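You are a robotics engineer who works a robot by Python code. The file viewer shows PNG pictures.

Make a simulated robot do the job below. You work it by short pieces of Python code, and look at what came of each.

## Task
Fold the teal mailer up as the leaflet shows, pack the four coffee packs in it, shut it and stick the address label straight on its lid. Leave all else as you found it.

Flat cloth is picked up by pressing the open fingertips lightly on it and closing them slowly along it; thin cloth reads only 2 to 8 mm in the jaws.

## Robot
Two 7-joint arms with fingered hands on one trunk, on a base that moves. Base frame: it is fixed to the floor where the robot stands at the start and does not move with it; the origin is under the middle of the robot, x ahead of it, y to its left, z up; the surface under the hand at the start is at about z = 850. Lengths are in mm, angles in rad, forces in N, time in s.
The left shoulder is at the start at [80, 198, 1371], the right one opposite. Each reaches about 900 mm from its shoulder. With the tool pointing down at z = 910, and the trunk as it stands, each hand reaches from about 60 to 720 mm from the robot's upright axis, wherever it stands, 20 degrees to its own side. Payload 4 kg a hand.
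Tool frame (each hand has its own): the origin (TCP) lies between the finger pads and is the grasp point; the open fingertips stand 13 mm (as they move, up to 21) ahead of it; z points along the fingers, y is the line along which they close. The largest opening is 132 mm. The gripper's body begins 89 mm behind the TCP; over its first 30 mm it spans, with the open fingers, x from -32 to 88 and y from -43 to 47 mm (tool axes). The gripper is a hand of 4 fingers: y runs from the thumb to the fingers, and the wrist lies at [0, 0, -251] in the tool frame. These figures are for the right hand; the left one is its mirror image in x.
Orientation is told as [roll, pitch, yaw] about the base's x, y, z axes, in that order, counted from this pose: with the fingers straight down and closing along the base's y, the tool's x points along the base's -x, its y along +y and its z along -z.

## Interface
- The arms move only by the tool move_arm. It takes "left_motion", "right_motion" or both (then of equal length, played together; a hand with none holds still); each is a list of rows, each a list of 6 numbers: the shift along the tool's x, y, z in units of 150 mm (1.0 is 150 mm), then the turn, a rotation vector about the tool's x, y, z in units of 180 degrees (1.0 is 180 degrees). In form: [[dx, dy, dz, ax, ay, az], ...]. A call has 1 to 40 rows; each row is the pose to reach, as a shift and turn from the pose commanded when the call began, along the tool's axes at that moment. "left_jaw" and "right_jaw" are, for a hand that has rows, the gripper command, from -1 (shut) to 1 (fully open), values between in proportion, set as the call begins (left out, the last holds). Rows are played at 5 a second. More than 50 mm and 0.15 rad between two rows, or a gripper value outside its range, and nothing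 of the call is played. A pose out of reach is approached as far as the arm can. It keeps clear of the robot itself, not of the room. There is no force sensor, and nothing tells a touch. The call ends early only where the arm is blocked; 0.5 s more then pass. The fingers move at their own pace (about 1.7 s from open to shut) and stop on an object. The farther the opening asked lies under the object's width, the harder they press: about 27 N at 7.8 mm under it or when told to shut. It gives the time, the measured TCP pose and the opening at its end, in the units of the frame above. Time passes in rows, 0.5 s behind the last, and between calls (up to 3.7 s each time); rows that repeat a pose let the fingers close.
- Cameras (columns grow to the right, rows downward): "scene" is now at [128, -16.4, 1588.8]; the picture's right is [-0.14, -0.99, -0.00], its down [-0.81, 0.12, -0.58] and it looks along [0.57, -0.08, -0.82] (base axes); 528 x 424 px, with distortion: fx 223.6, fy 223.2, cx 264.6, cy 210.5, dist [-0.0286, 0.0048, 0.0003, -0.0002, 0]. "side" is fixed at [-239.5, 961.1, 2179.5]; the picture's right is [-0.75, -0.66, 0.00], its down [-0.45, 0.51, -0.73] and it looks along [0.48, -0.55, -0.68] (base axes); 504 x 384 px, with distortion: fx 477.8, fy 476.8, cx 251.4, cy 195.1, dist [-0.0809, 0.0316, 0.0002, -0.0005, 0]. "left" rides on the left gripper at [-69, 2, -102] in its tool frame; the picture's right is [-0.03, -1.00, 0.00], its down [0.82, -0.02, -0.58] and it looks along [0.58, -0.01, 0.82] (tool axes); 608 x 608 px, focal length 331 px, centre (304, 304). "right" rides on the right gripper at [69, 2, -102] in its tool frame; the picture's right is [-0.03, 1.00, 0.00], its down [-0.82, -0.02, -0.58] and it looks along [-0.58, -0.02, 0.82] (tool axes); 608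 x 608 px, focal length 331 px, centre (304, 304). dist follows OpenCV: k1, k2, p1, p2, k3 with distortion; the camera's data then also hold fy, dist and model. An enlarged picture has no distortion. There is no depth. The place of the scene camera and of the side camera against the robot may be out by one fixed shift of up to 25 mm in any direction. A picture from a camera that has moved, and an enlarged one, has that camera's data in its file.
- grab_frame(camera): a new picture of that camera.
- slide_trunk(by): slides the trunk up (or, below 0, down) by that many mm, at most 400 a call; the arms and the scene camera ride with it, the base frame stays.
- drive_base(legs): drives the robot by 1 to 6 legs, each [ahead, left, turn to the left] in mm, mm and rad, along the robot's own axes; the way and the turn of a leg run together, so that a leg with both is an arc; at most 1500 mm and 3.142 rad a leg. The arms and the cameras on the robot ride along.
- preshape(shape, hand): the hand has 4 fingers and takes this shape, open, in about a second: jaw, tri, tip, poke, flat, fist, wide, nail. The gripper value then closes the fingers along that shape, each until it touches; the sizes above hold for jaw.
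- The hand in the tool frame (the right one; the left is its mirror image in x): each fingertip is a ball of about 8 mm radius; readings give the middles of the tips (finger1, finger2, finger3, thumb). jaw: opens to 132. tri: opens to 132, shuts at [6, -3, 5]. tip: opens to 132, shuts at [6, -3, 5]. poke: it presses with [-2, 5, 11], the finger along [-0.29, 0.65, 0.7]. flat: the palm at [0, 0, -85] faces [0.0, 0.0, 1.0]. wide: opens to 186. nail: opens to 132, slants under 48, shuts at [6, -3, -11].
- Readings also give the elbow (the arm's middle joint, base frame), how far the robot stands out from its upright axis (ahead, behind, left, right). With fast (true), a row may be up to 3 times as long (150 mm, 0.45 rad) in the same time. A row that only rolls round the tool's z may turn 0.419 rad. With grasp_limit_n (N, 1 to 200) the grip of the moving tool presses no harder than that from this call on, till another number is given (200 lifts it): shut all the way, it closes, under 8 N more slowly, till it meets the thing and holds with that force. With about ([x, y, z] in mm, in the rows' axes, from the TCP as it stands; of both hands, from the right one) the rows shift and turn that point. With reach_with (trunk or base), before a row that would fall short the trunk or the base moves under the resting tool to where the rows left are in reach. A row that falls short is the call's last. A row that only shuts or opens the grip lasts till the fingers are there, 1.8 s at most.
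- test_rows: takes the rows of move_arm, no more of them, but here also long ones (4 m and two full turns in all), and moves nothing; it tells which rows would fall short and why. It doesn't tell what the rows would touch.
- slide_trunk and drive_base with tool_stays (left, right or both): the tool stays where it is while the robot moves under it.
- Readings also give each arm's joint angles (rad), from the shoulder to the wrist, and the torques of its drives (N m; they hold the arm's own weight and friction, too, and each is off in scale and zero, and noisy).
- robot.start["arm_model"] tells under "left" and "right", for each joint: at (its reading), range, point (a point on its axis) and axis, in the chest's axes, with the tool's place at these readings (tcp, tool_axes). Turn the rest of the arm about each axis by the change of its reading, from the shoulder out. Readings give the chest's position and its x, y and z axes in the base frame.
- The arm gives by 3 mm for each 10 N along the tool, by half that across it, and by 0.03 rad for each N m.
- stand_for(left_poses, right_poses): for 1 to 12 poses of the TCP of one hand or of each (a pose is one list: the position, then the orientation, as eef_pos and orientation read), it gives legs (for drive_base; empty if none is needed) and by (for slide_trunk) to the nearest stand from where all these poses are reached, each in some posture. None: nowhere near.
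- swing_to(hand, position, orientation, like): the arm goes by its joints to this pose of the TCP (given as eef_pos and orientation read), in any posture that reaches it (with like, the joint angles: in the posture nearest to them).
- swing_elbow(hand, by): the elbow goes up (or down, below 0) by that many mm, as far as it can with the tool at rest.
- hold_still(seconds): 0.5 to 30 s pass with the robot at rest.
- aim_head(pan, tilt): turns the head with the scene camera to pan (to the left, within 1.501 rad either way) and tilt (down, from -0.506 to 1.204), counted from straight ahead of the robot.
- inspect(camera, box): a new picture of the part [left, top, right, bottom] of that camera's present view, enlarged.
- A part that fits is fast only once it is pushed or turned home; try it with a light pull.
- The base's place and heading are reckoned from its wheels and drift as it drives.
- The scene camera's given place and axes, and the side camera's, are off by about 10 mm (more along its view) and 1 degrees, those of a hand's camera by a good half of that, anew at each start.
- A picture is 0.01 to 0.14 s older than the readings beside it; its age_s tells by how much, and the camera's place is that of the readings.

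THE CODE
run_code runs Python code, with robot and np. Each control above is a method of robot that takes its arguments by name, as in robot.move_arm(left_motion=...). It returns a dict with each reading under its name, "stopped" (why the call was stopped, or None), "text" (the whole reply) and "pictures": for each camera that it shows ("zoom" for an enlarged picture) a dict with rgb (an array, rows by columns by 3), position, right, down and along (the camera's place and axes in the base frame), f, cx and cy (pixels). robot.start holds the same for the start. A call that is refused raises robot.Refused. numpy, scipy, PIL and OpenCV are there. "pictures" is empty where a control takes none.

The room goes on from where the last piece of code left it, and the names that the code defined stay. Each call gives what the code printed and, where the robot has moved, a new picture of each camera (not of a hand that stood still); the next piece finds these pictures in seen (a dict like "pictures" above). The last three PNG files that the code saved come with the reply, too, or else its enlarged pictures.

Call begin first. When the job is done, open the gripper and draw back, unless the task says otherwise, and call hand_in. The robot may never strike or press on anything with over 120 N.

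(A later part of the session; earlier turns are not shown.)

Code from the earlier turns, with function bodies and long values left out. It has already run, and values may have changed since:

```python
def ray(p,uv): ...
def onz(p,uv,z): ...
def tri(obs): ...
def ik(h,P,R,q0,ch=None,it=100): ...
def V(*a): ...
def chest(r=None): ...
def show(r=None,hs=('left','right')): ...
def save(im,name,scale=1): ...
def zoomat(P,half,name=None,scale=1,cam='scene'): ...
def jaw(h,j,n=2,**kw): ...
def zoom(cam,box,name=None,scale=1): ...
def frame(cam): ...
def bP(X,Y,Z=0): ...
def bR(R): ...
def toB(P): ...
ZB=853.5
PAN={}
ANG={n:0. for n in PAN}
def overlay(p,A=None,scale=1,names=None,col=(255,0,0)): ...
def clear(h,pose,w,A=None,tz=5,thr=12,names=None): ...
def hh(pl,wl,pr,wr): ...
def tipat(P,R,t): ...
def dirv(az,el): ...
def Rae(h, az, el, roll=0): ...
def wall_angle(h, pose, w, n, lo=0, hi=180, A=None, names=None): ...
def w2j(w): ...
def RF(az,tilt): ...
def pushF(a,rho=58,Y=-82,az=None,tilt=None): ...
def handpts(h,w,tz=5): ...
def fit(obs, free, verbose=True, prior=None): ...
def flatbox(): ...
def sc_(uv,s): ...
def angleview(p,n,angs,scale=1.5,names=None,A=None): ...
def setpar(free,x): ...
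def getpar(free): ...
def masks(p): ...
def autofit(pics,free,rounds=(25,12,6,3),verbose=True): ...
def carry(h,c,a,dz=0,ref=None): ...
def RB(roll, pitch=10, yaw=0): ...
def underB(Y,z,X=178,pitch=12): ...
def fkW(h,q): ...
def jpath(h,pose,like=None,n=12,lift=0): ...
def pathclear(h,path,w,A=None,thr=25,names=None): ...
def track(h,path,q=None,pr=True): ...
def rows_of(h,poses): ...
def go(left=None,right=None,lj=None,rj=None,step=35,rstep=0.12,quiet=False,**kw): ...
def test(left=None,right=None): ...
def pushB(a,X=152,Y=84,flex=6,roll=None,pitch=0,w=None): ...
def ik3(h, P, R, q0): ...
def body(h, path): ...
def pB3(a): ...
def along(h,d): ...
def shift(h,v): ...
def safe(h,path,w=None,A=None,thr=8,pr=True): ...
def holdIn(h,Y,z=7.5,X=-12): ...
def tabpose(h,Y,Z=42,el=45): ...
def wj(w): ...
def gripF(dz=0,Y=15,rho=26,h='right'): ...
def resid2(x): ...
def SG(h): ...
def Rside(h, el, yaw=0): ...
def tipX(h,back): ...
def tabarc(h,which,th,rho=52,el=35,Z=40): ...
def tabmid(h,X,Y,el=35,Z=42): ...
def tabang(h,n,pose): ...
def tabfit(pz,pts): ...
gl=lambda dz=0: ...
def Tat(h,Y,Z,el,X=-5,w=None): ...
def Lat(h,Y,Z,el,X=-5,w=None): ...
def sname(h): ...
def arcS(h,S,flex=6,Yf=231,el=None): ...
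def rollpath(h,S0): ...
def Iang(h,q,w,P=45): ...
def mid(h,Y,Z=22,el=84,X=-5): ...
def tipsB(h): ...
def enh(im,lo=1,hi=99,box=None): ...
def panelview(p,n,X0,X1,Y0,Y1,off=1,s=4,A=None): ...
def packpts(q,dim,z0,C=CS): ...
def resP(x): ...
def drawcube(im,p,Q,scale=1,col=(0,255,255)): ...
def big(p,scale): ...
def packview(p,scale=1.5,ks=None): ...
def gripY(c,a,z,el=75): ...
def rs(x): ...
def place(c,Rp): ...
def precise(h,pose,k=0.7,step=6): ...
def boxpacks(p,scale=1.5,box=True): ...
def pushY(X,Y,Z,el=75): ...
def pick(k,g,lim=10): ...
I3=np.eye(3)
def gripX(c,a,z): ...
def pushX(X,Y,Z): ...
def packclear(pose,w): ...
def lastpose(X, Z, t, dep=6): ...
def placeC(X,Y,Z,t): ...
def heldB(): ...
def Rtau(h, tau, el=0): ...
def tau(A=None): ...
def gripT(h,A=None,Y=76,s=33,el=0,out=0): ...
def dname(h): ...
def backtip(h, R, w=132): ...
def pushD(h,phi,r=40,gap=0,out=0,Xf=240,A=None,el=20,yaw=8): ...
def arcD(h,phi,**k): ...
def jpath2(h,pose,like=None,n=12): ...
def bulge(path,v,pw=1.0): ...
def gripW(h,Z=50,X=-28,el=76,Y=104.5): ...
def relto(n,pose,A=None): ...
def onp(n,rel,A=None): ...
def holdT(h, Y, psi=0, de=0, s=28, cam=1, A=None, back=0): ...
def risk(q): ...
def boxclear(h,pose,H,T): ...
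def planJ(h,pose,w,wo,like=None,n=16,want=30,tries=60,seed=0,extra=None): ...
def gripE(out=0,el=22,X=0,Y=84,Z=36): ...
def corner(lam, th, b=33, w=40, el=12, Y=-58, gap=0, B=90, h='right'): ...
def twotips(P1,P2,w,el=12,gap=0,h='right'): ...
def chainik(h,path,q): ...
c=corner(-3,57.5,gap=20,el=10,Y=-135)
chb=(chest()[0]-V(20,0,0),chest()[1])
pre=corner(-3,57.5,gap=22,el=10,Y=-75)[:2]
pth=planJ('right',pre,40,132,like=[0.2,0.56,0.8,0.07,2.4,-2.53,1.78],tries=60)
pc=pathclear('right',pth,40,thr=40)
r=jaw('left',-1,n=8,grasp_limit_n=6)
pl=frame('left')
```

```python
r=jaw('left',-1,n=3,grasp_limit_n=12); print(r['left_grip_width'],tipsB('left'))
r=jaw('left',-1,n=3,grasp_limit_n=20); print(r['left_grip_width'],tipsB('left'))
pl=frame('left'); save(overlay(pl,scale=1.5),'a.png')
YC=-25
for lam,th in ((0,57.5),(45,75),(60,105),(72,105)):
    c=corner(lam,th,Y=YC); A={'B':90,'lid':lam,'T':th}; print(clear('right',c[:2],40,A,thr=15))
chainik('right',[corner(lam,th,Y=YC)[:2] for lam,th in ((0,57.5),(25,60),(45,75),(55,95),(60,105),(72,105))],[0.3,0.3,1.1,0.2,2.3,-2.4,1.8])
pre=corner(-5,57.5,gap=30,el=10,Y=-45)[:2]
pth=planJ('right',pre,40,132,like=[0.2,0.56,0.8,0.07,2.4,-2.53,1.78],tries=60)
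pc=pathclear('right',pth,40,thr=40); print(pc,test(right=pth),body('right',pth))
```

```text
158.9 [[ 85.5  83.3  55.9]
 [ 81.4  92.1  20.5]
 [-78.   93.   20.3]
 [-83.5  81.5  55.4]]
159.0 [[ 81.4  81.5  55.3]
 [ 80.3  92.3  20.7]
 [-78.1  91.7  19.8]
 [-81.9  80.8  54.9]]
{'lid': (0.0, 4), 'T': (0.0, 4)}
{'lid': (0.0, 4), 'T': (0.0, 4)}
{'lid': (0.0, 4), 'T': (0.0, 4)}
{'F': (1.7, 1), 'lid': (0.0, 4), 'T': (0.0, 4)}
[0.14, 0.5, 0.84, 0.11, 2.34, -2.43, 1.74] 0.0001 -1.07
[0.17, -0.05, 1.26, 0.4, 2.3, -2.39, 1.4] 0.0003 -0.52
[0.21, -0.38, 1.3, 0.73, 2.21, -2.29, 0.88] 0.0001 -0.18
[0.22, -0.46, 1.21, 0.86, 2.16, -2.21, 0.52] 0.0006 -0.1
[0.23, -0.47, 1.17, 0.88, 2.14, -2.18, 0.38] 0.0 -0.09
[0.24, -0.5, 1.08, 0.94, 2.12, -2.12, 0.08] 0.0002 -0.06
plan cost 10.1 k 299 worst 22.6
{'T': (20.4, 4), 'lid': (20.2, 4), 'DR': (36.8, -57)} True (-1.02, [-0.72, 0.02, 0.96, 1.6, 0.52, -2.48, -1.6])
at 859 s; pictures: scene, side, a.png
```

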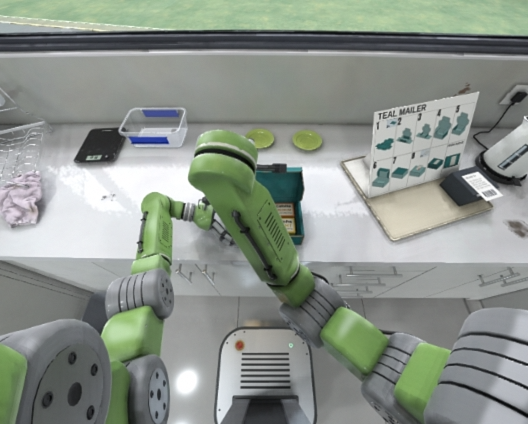

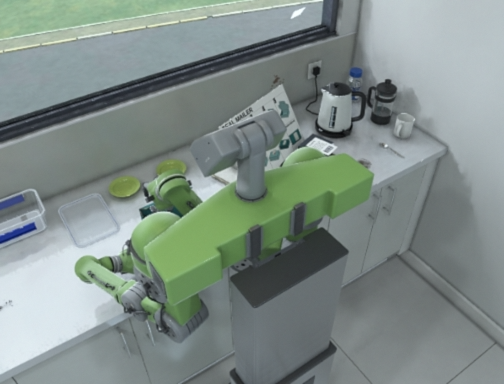

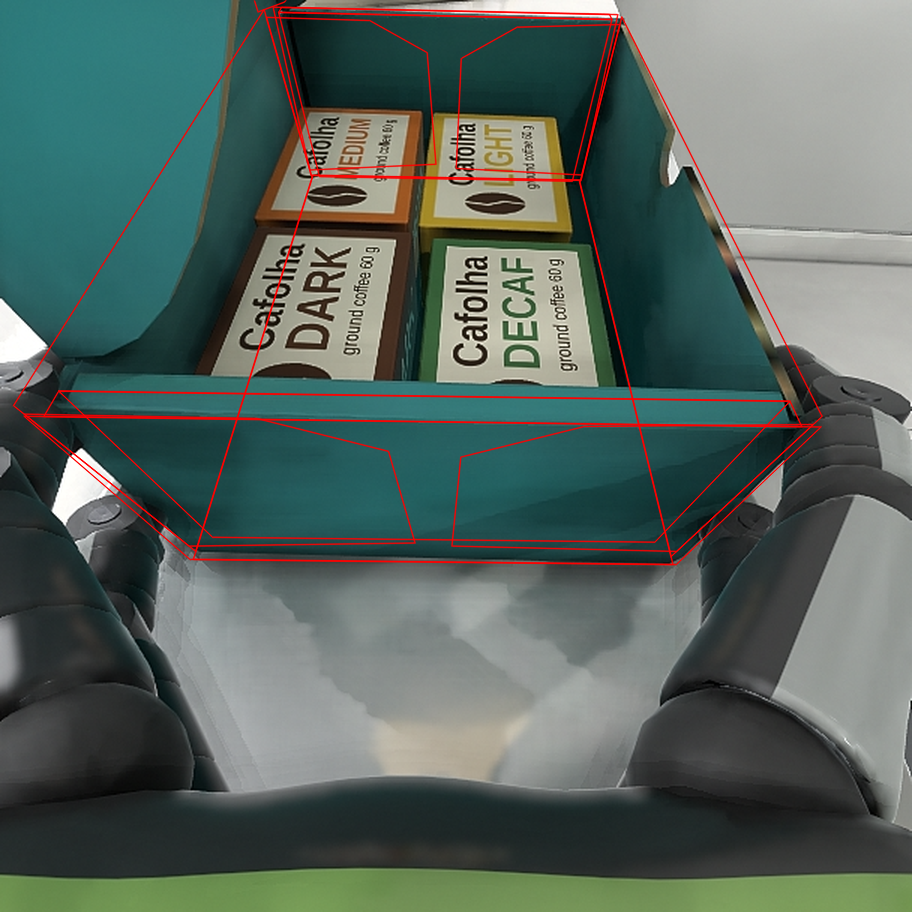

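```python
r=jaw('left',-1,n=3,grasp_limit_n=11); print(r['left_grip_width'],tipsB('left'))
go(right=pth,step=30,rj=w2j(40))
pl=frame('left'); pr=frame('right'); p=zoomat(bP(30,0,120),85)
ANG.update(B=89,lid=0,F=89)
autofit([p,pl,pr],['x','y','a','B','lid','F'],rounds=(8,5,3))
save(overlay(pl,scale=1.5),'a.png'); save(overlay(pr,scale=1.5),'b.png'); save(overlay(p,scale=1.6),'c.png')
```

```text
159.2 [[ 84.2  81.9  55.2]
 [ 80.2  92.1  20.4]
 [-77.4  92.5  19.9]
 [-82.9  81.9  55.2]]
t 869.9 stopped None
  right [ 668.   -31.5 1089.1] rpy [ -84.3   29.6 -166.6] w 40.9 err [0.5 0.4 0. ] [ 0.  -0.3  0.2] q [0.17, 0.81, 0.54, 0.02, 2.33, -2.42, 1.73]
{'x': 547.0, 'y': 7.4, 'a': 0.9, 'B': 86.8, 'lid': 3.2, 'F': 92.1} n 340 med 0.84
at 870 s; pictures: scene, right, side, a.png, b.png, c.png
```

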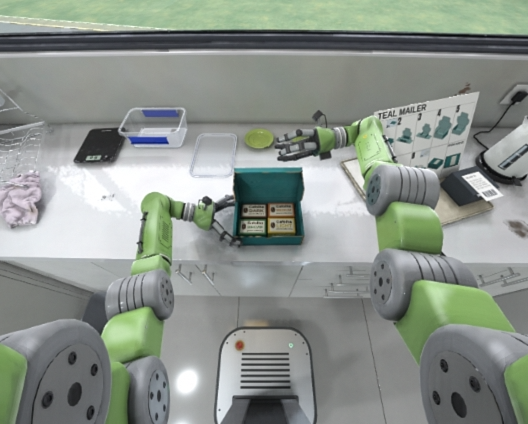

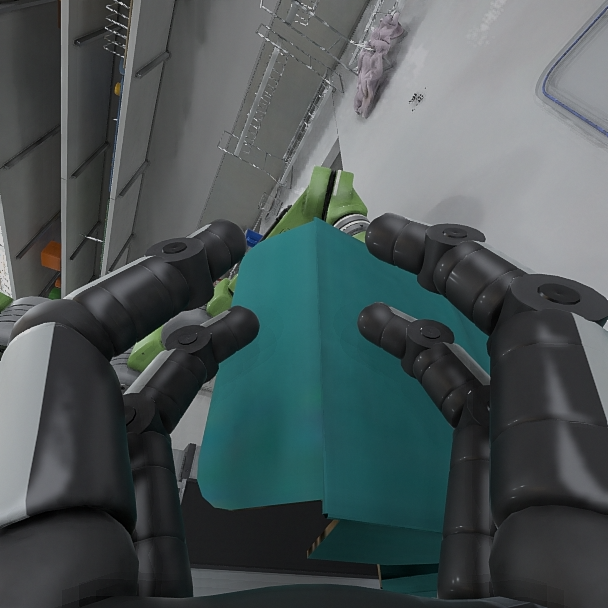

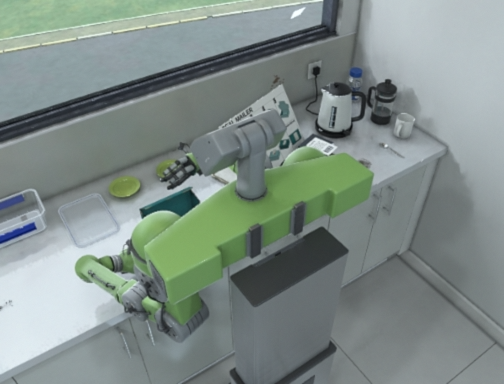

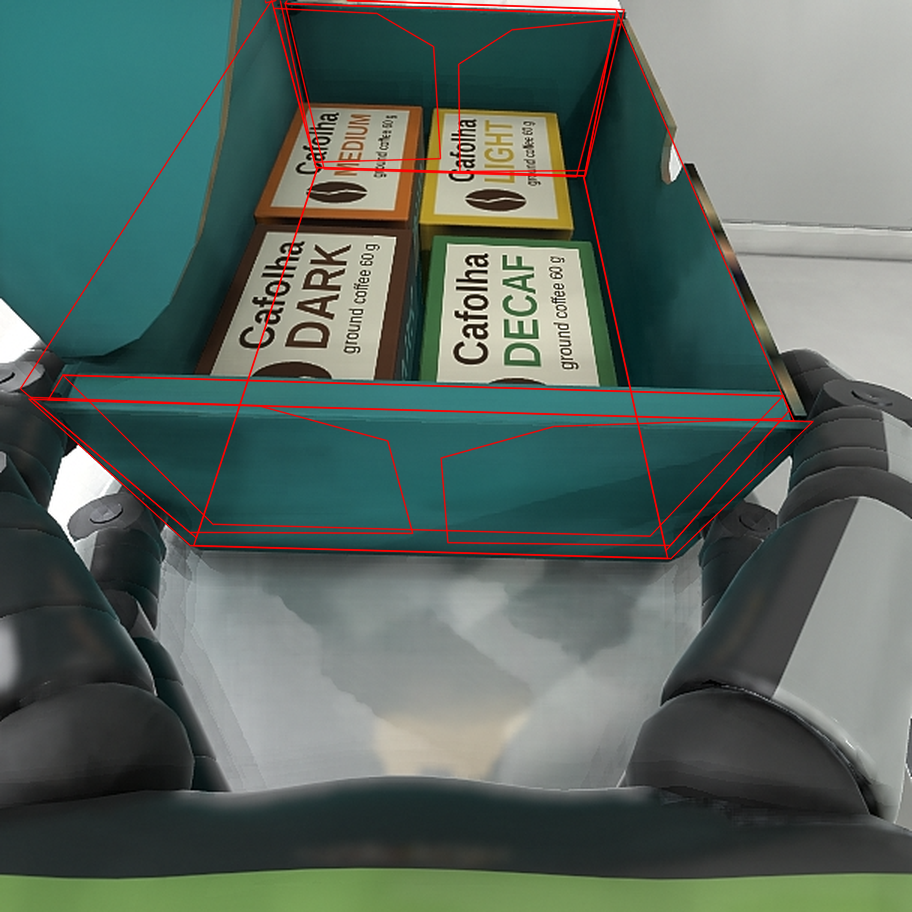

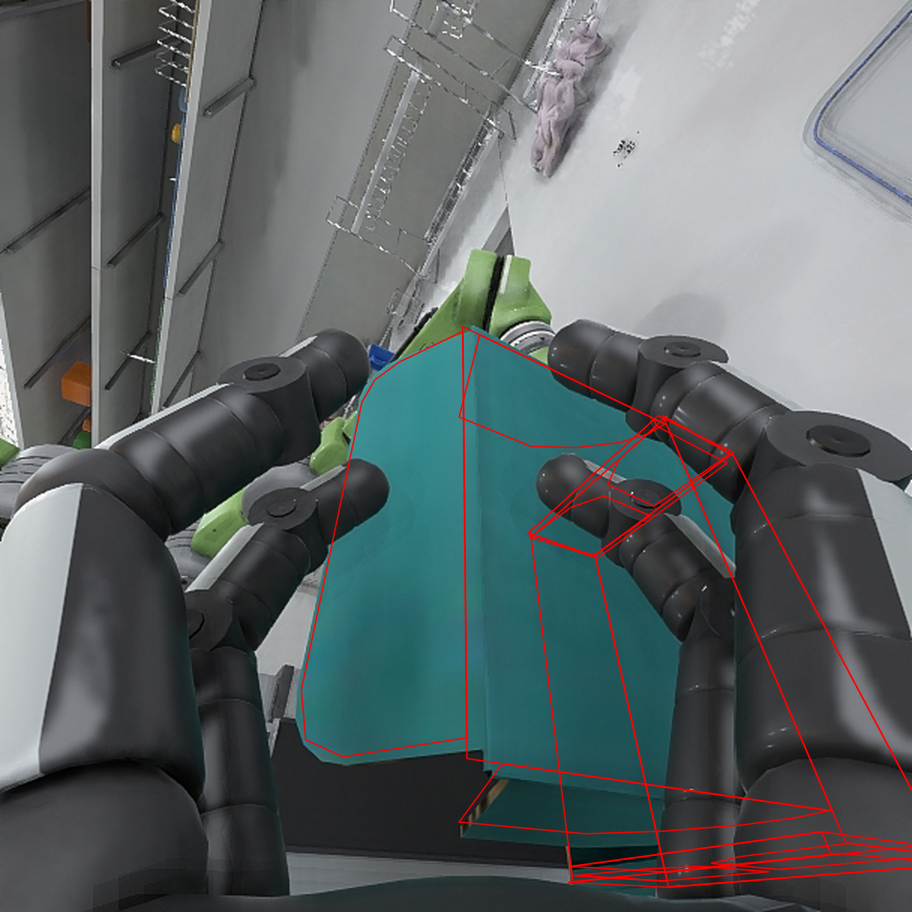

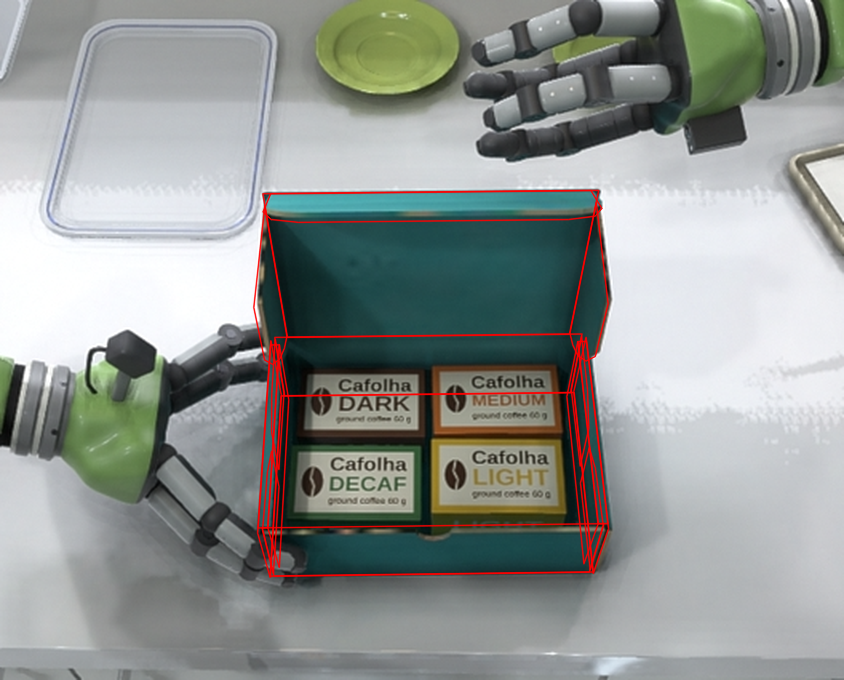

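```python
def setXT(x,tip=339):
    PAN['T']['hp']=V(x,0,-1); PAN['T']['poly'][[0,-1],0]=x; PAN['lid']['poly'][[1,2],0]=x
    PAN['T']['poly'][1:-1,0]=np.array([318,333,339,339,333,318])+tip-339
for XT in (276.5,278,279.5,281):
    setXT(XT); ANG.update(B=90,lid=0,T=57)
    ob=[(pr,(487/1.5,771/1.5),'lid',XT+0.6,-96.5,-1),(pr,(468/1.5,326/1.5),'lid',XT+0.6,96.5,-1),(p,(264/1.6,192/1.6),'lid',XT+0.6,96.5,-1),(p,(600/1.6,189/1.6),'lid',XT+0.6,-96.5,-1),
        (p,(432/1.6,213/1.6),'T',339,0,0),(pr,(298/1.5,700/1.5),'T',339,-71,-1)]
    print(XT,end=' '); fit(ob,['lid','T'])
setXT(278); fit([(a,b,c,min(d,278.6) if c=='lid' else d,e,f_) for a,b,c,d,e,f_ in ob],['lid','T'])
save(overlay(pr,scale=1.5),'b.png'); save(overlay(p,scale=1.6),'c.png')
```

```text
276.5 {'lid': -2.3, 'T': 55.5} res [-0.4 -3.8  1.6 -0.3 -0.5  1.5 -2.1  1.3  0.4  2.  -0.3 -5. ]
278 {'lid': -2.1, 'T': 56.2} res [-2.1 -3.9  0.2 -0.8 -0.7  0.6 -1.9  0.4  0.4  1.8 -0.  -5.1]
279.5 {'lid': -2.0, 'T': 57.0} res [-3.8 -4.  -1.3 -1.2 -0.9 -0.3 -1.6 -0.5  0.4  1.7  0.3 -5.2]
281 {'lid': -1.9, 'T': 57.9} res [-5.4 -4.2 -2.9 -1.7 -1.1 -1.1 -1.4 -1.4  0.4  1.5  0.6 -5.3]
{'lid': -2.1, 'T': 56.2} res [-2.1 -3.9  0.2 -0.8 -0.7  0.6 -1.9  0.4  0.4  1.8 -0.  -5.1]
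at 870 s; pictures: b.png, c.png
```

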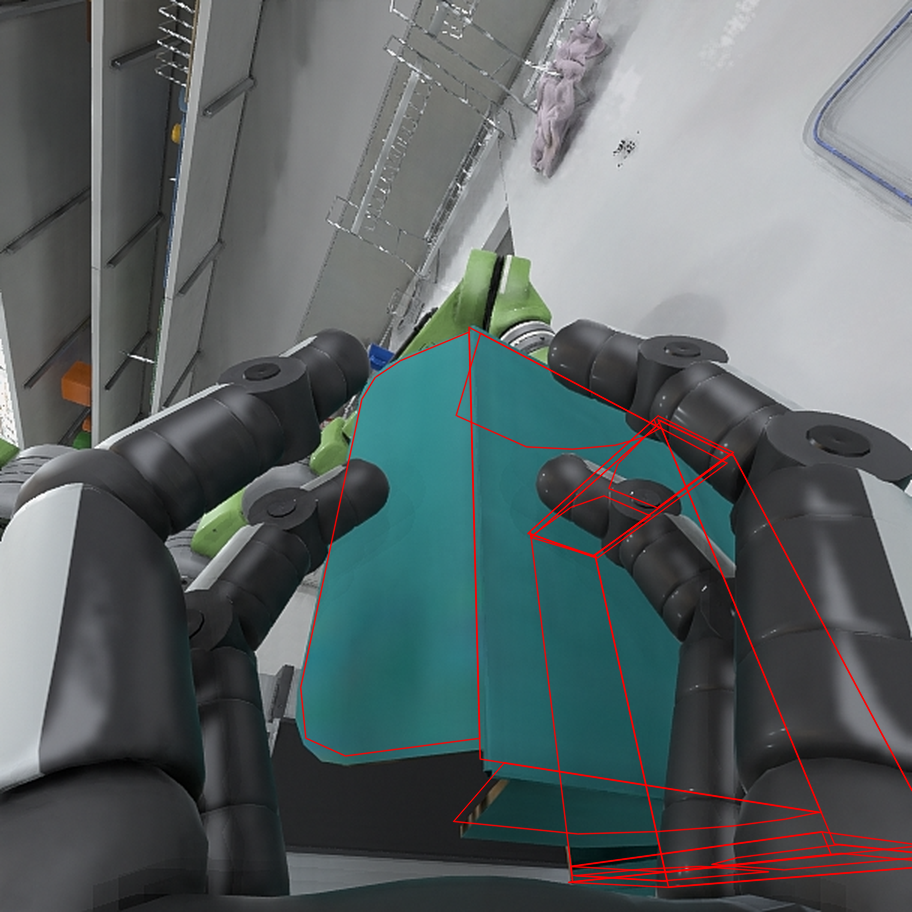

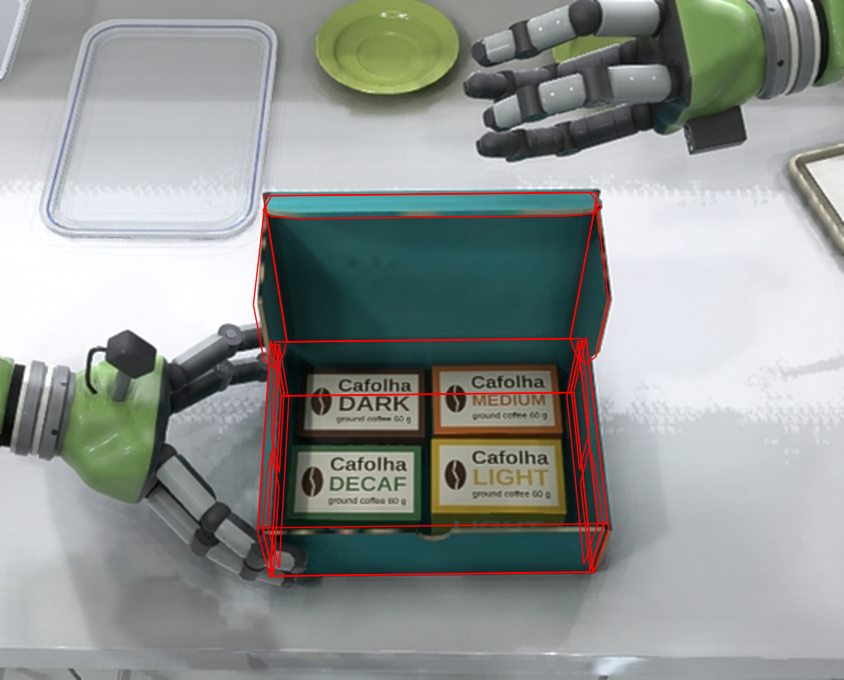

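```python
BB=89.5; ANG.update(B=BB,lid=-1.5,F=90)
def cn(lam,th,**k): return corner(lam,th,Y=YC,B=BB,**k)[:2]
pth=[cn(-1.5,56.5,gap=20),cn(-1.5,56.5,gap=4)]+[cn(l,57+max(0,l-20)*0.5) for l in range(0,36,5)]
safe('right',pth)
go(right=pth[:2],step=8,quiet=True); go(right=pth[2:],step=5,rstep=0.04)
def look(A,sc=True):
    global pl,pr,p
    pl=frame('left'); pr=frame('right'); p=zoomat(bP(0,0,90),70)
    save(overlay(pl,A,scale=1.5,names=['base','F','lid','T','DL','DR']),'a.png'); save(overlay(pr,A,scale=1.5,names=['base','F','lid','T','DR']),'b.png'); save(overlay(p,A,scale=1.6,names=['base','F','lid','T']),'c.png')
look({'lid':35,'T':64.5})
```

```text
right body (-0.43, [0.2, -0.13, 0.96, 0.95, 2.32, -2.38, 1.36]) clear 
t 876.3 stopped None
  right [ 537.5  -18.  1048.5] rpy [ -54.9   69.4 -142.5] w 40.9 err [-1.2  0.9 -0. ] [-0.2 -0.2 -0.3] q [0.19, -0.26, 1.33, 0.58, 2.24, -2.33, 1.18]
at 876 s; pictures: scene, right, side, a.png, b.png, c.png
```

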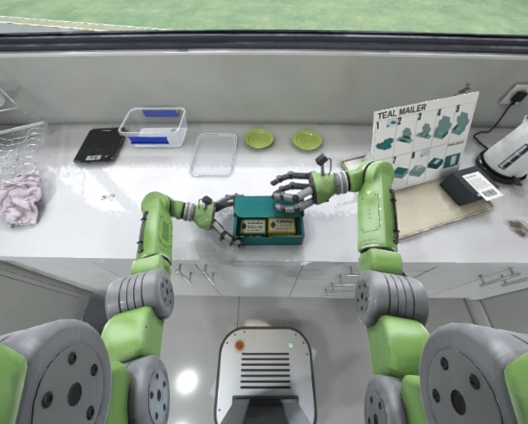

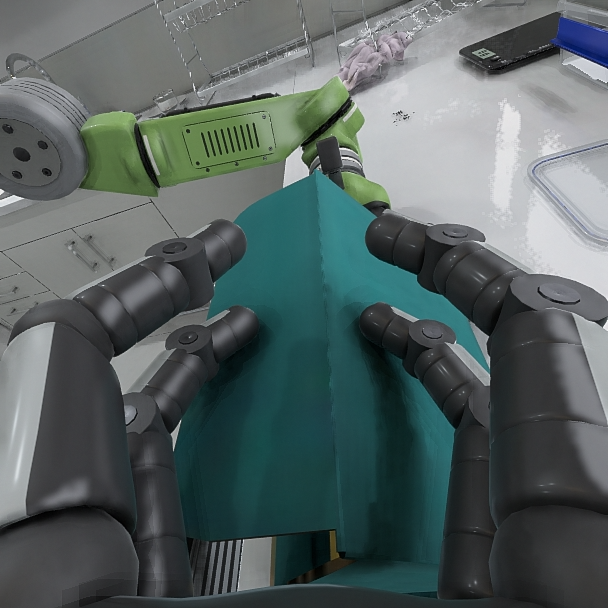

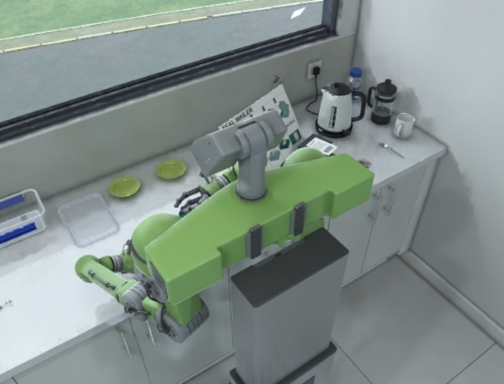

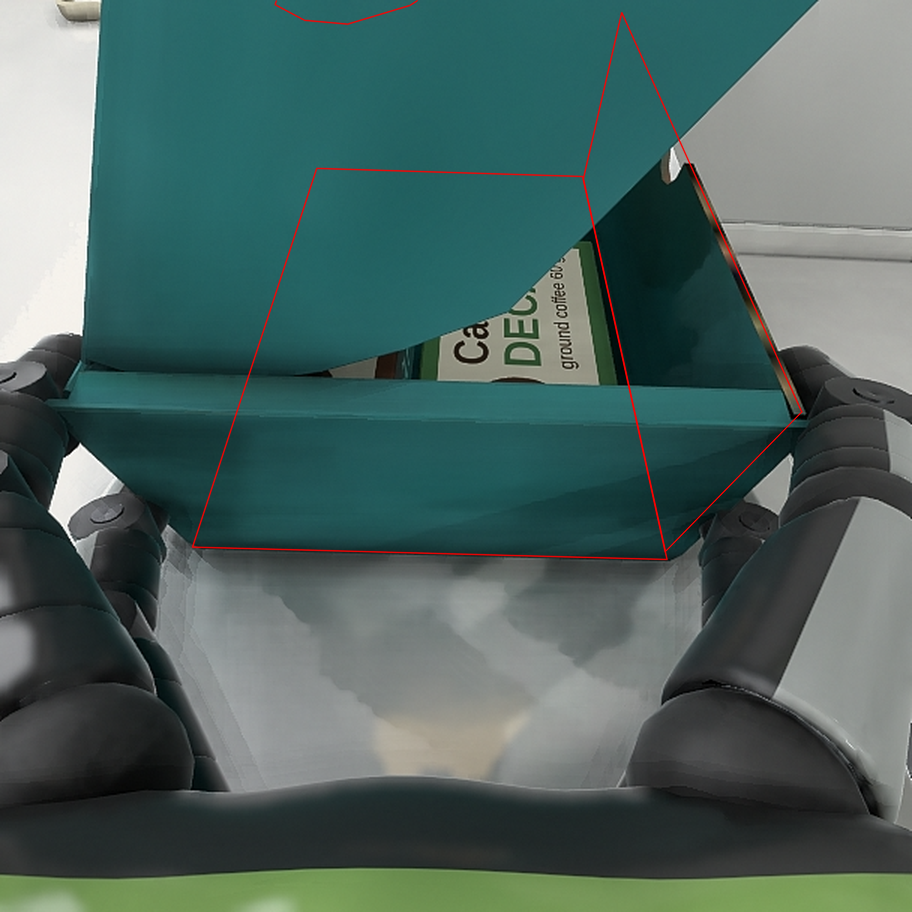

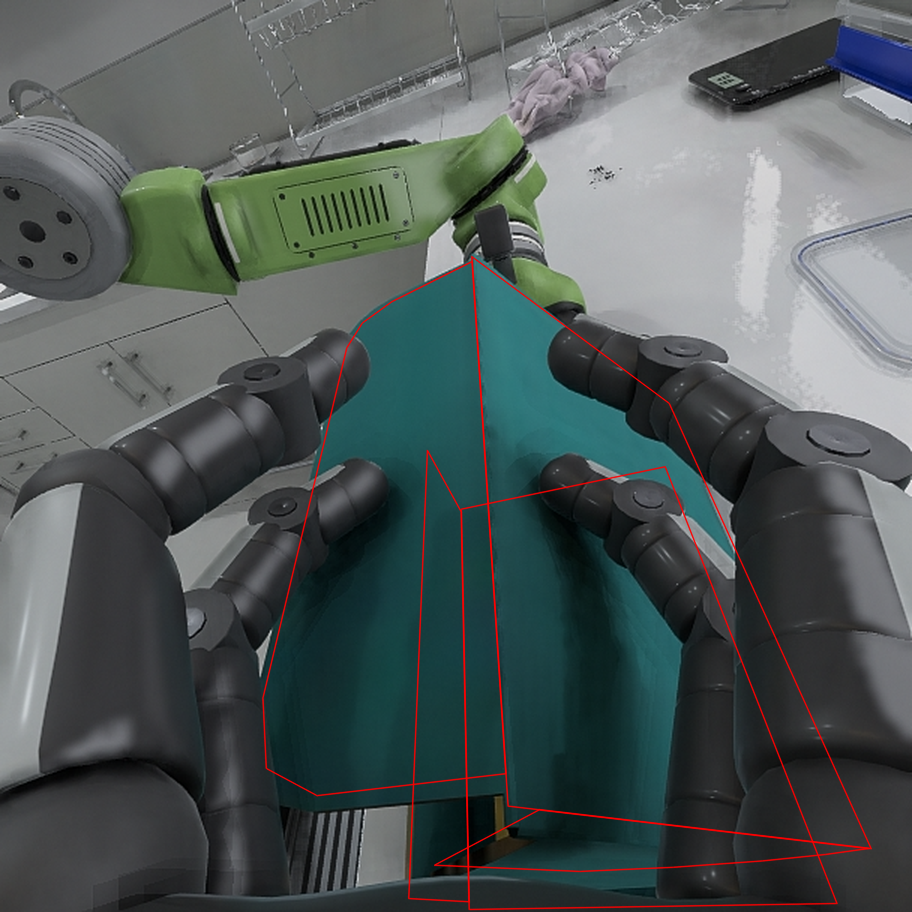

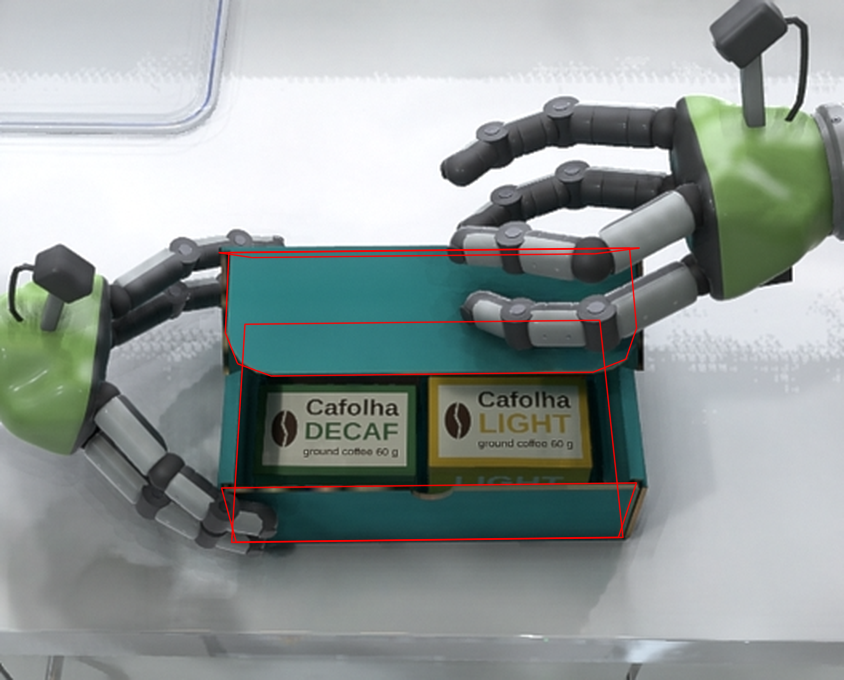

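```python
st=[(40,68),(45,75),(49,83),(53,91),(56,98),(59,105)]
pth=[cn(l,t) for l,t in st]; safe('right',pth+[cn(72,105)])
go(right=pth,step=4,rstep=0.04)
look({'lid':59,'T':105})
```

```text
right body (-0.01, [0.25, -0.55, 1.23, 0.78, 2.1, -2.1, 0.02]) clear 
t 880.9 stopped None
  right [499.9 -18.6 991.4] rpy [ 58.9  67.6 -32. ] w 41.1 err [-3.4  0.8  0.4] [-0.  -0.1  0.2] q [0.23, -0.48, 1.18, 0.89, 2.13, -2.17, 0.4]
at 881 s; pictures: scene, right, side, a.png, b.png, c.png
```

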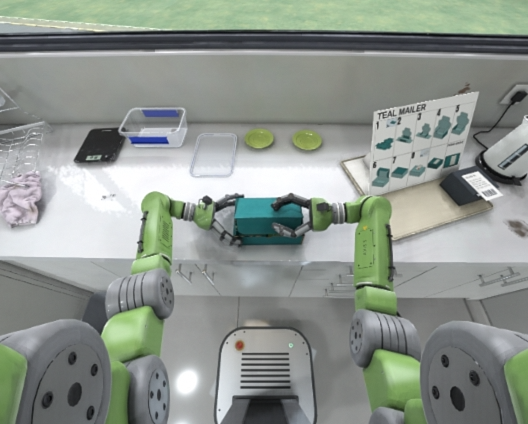

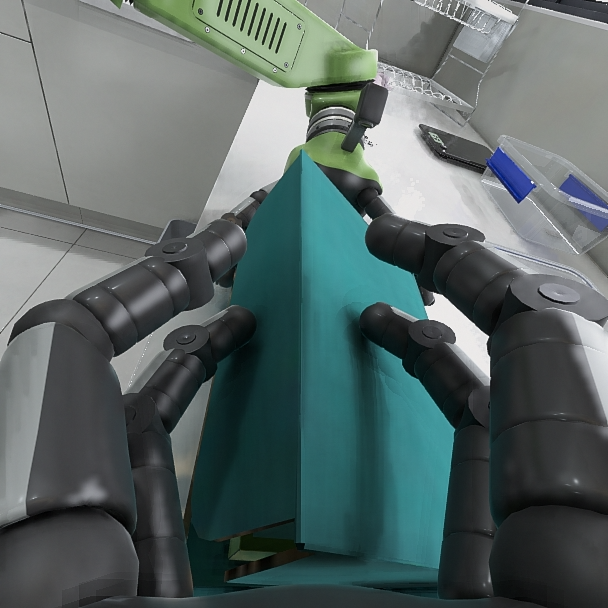

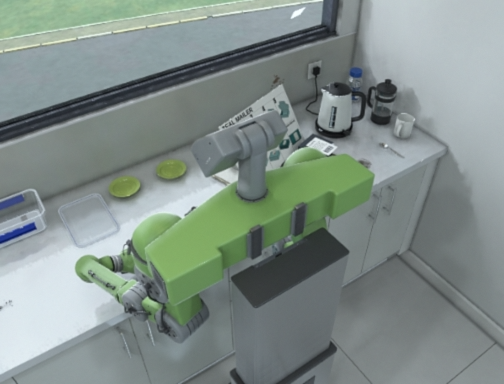

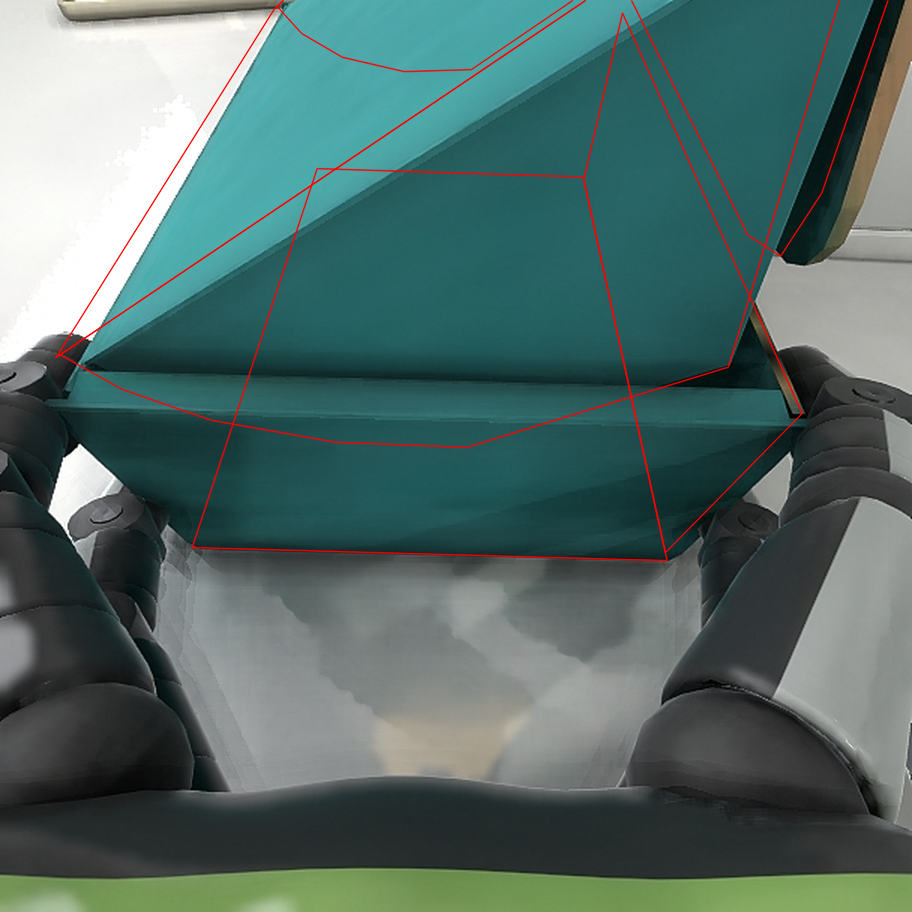

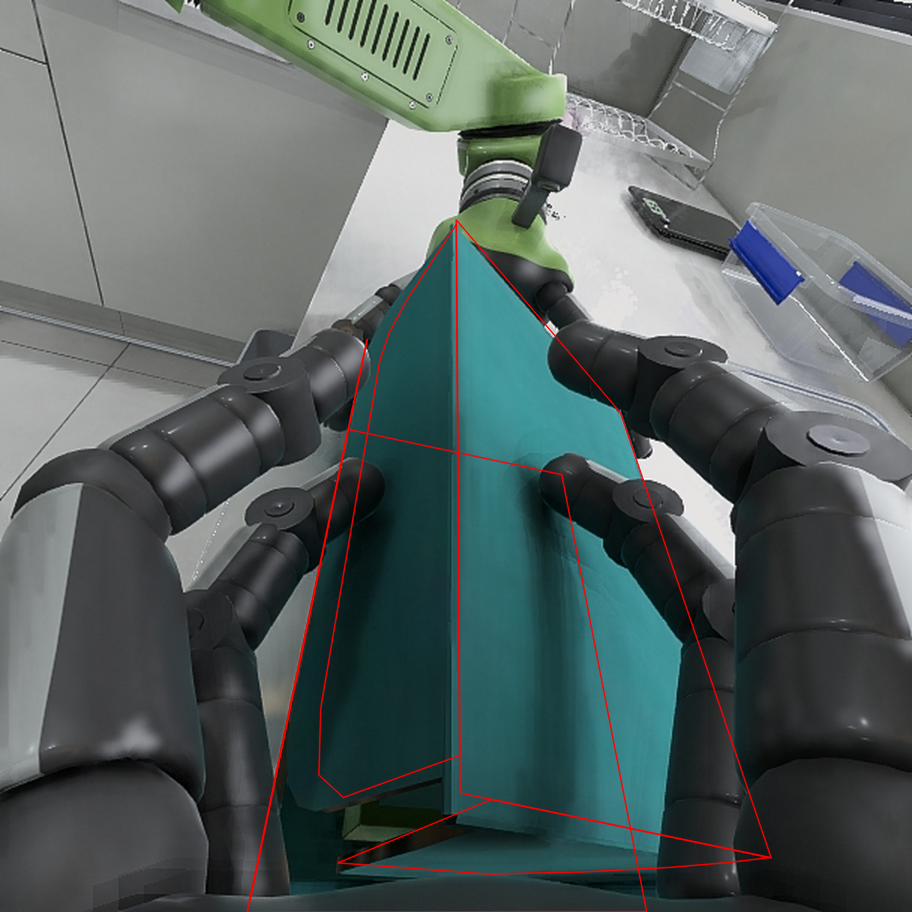

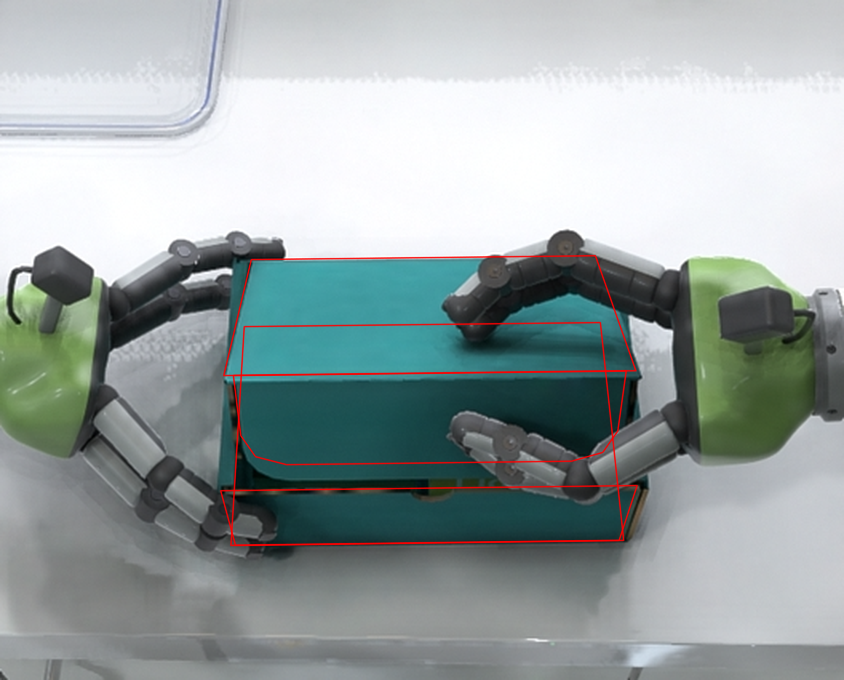

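```python
def onY(p,uv,Y):
    d=ray(p,uv)[0]; o=np.array(p['position']); n=bR(I3)@V(0,1,0)
    return np.round(toB(o+d*((bP(0,Y,0)-o)@n)/(d@n)),1)
print('tip',onY(pl,(803/1.5,265/1.5),71),'tri',toB(tri([(pl,(803/1.5,265/1.5)),(p,(283/1.6,479/1.6))])[0]))
print('F top',toB(onz(pl,(765/1.5,343/1.5),ZB+67.5)),toB(onz(p,(283/1.6,493/1.6),ZB+67.5)),toB(onz(p,(560/1.6,490/1.6),ZB+67.5)))
print('hinge',onY(pl,(87/1.5,366/1.5),97), 'P', tipsB('right'))
z=zoom('left',[440,60,608,300]); save(z['rgb'],'a.png',1.4)
z2=zoomat(bP(-70,0,75),40); save(z2['rgb'],'b.png',1.8)
```

```text
tip [-79.   71.   74.8] tri [-73.1  74.1  79.2]
F top [-69.9  86.9  67.5] [-73.   73.   67.5] [-73.2 -66.3  67.5]
hinge [66.4 97.  65.7] P [[-26.9 -16.6 162.9]
 [-14.2 -24.3 130.1]
 [-68.8 -24.7 111. ]
 [-79.4 -17.2 144.3]]
at 881 s; pictures: a.png, b.png
```

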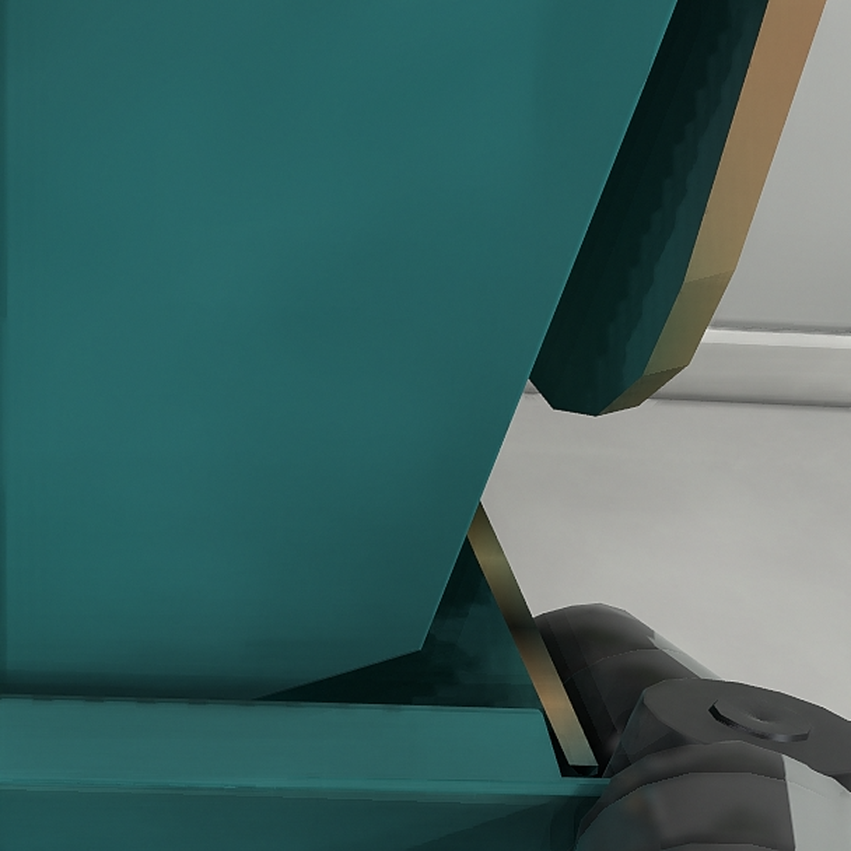

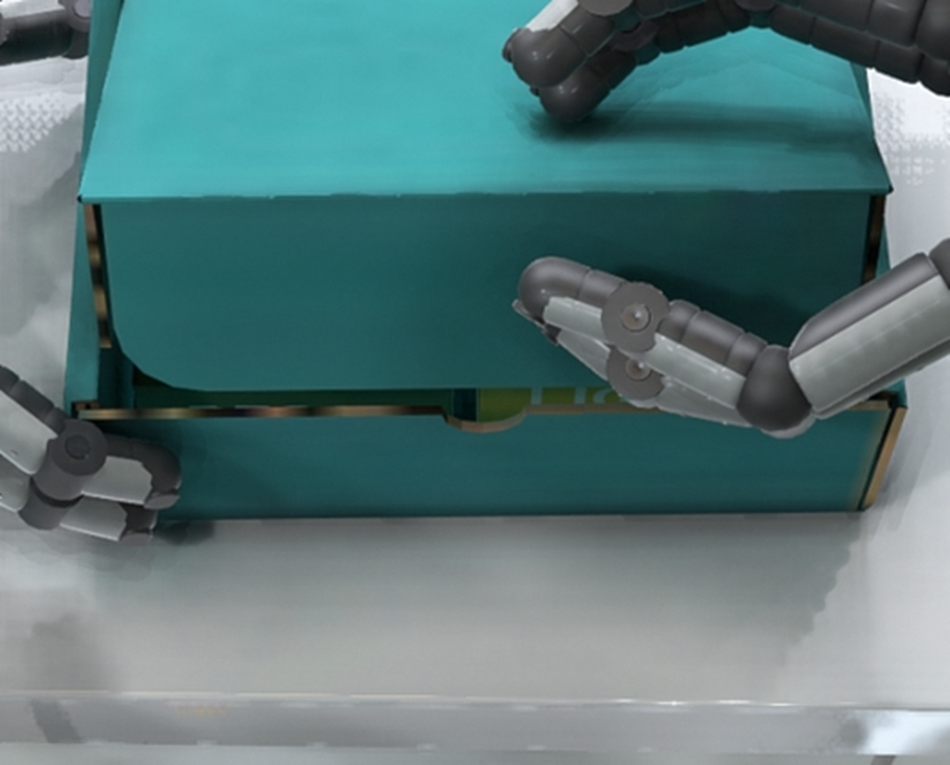

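```python
r=jaw('left',-1,n=3,grasp_limit_n=7); print(r['left_grip_width'],tipsB('left'))
d_=bR(I3)@V(np.cos(np.radians(30)),0,-np.sin(np.radians(30)))
go(right=[shift('right',d_*4.0)]*2,step=3); print(tipsB('right'))
pl=frame('left'); z=zoom('left',[440,60,608,300]); save(z['rgb'],'a.png',1.4)
z2=zoomat(bP(-70,0,75),40); save(z2['rgb'],'b.png',1.8); save(overlay(pl,{'lid':59,'T':105},scale=1.5,names=['base','F','lid','T','DL','DR']),'c.png')
```

```text
158.1 [[ 87.6  86.8  55. ]
 [ 80.3  96.3  19.5]
 [-79.4  92.1  19.5]
 [-84.1  83.4  55.4]]
t 883.6 stopped None
  right [504.  -18.7 988.5] rpy [ 58.9  67.6 -32. ] w 40.9 err [-2.8  0.7 -0.5] [-0.  -0.1  0.2] q [0.22, -0.46, 1.17, 0.87, 2.13, -2.17, 0.4]
[[-22.9 -16.7 160. ]
 [-10.1 -24.5 127.2]
 [-63.6 -24.2 108.4]
 [-75.4 -17.3 141.4]]
at 884 s; pictures: scene, right, side, a.png, b.png, c.png
```

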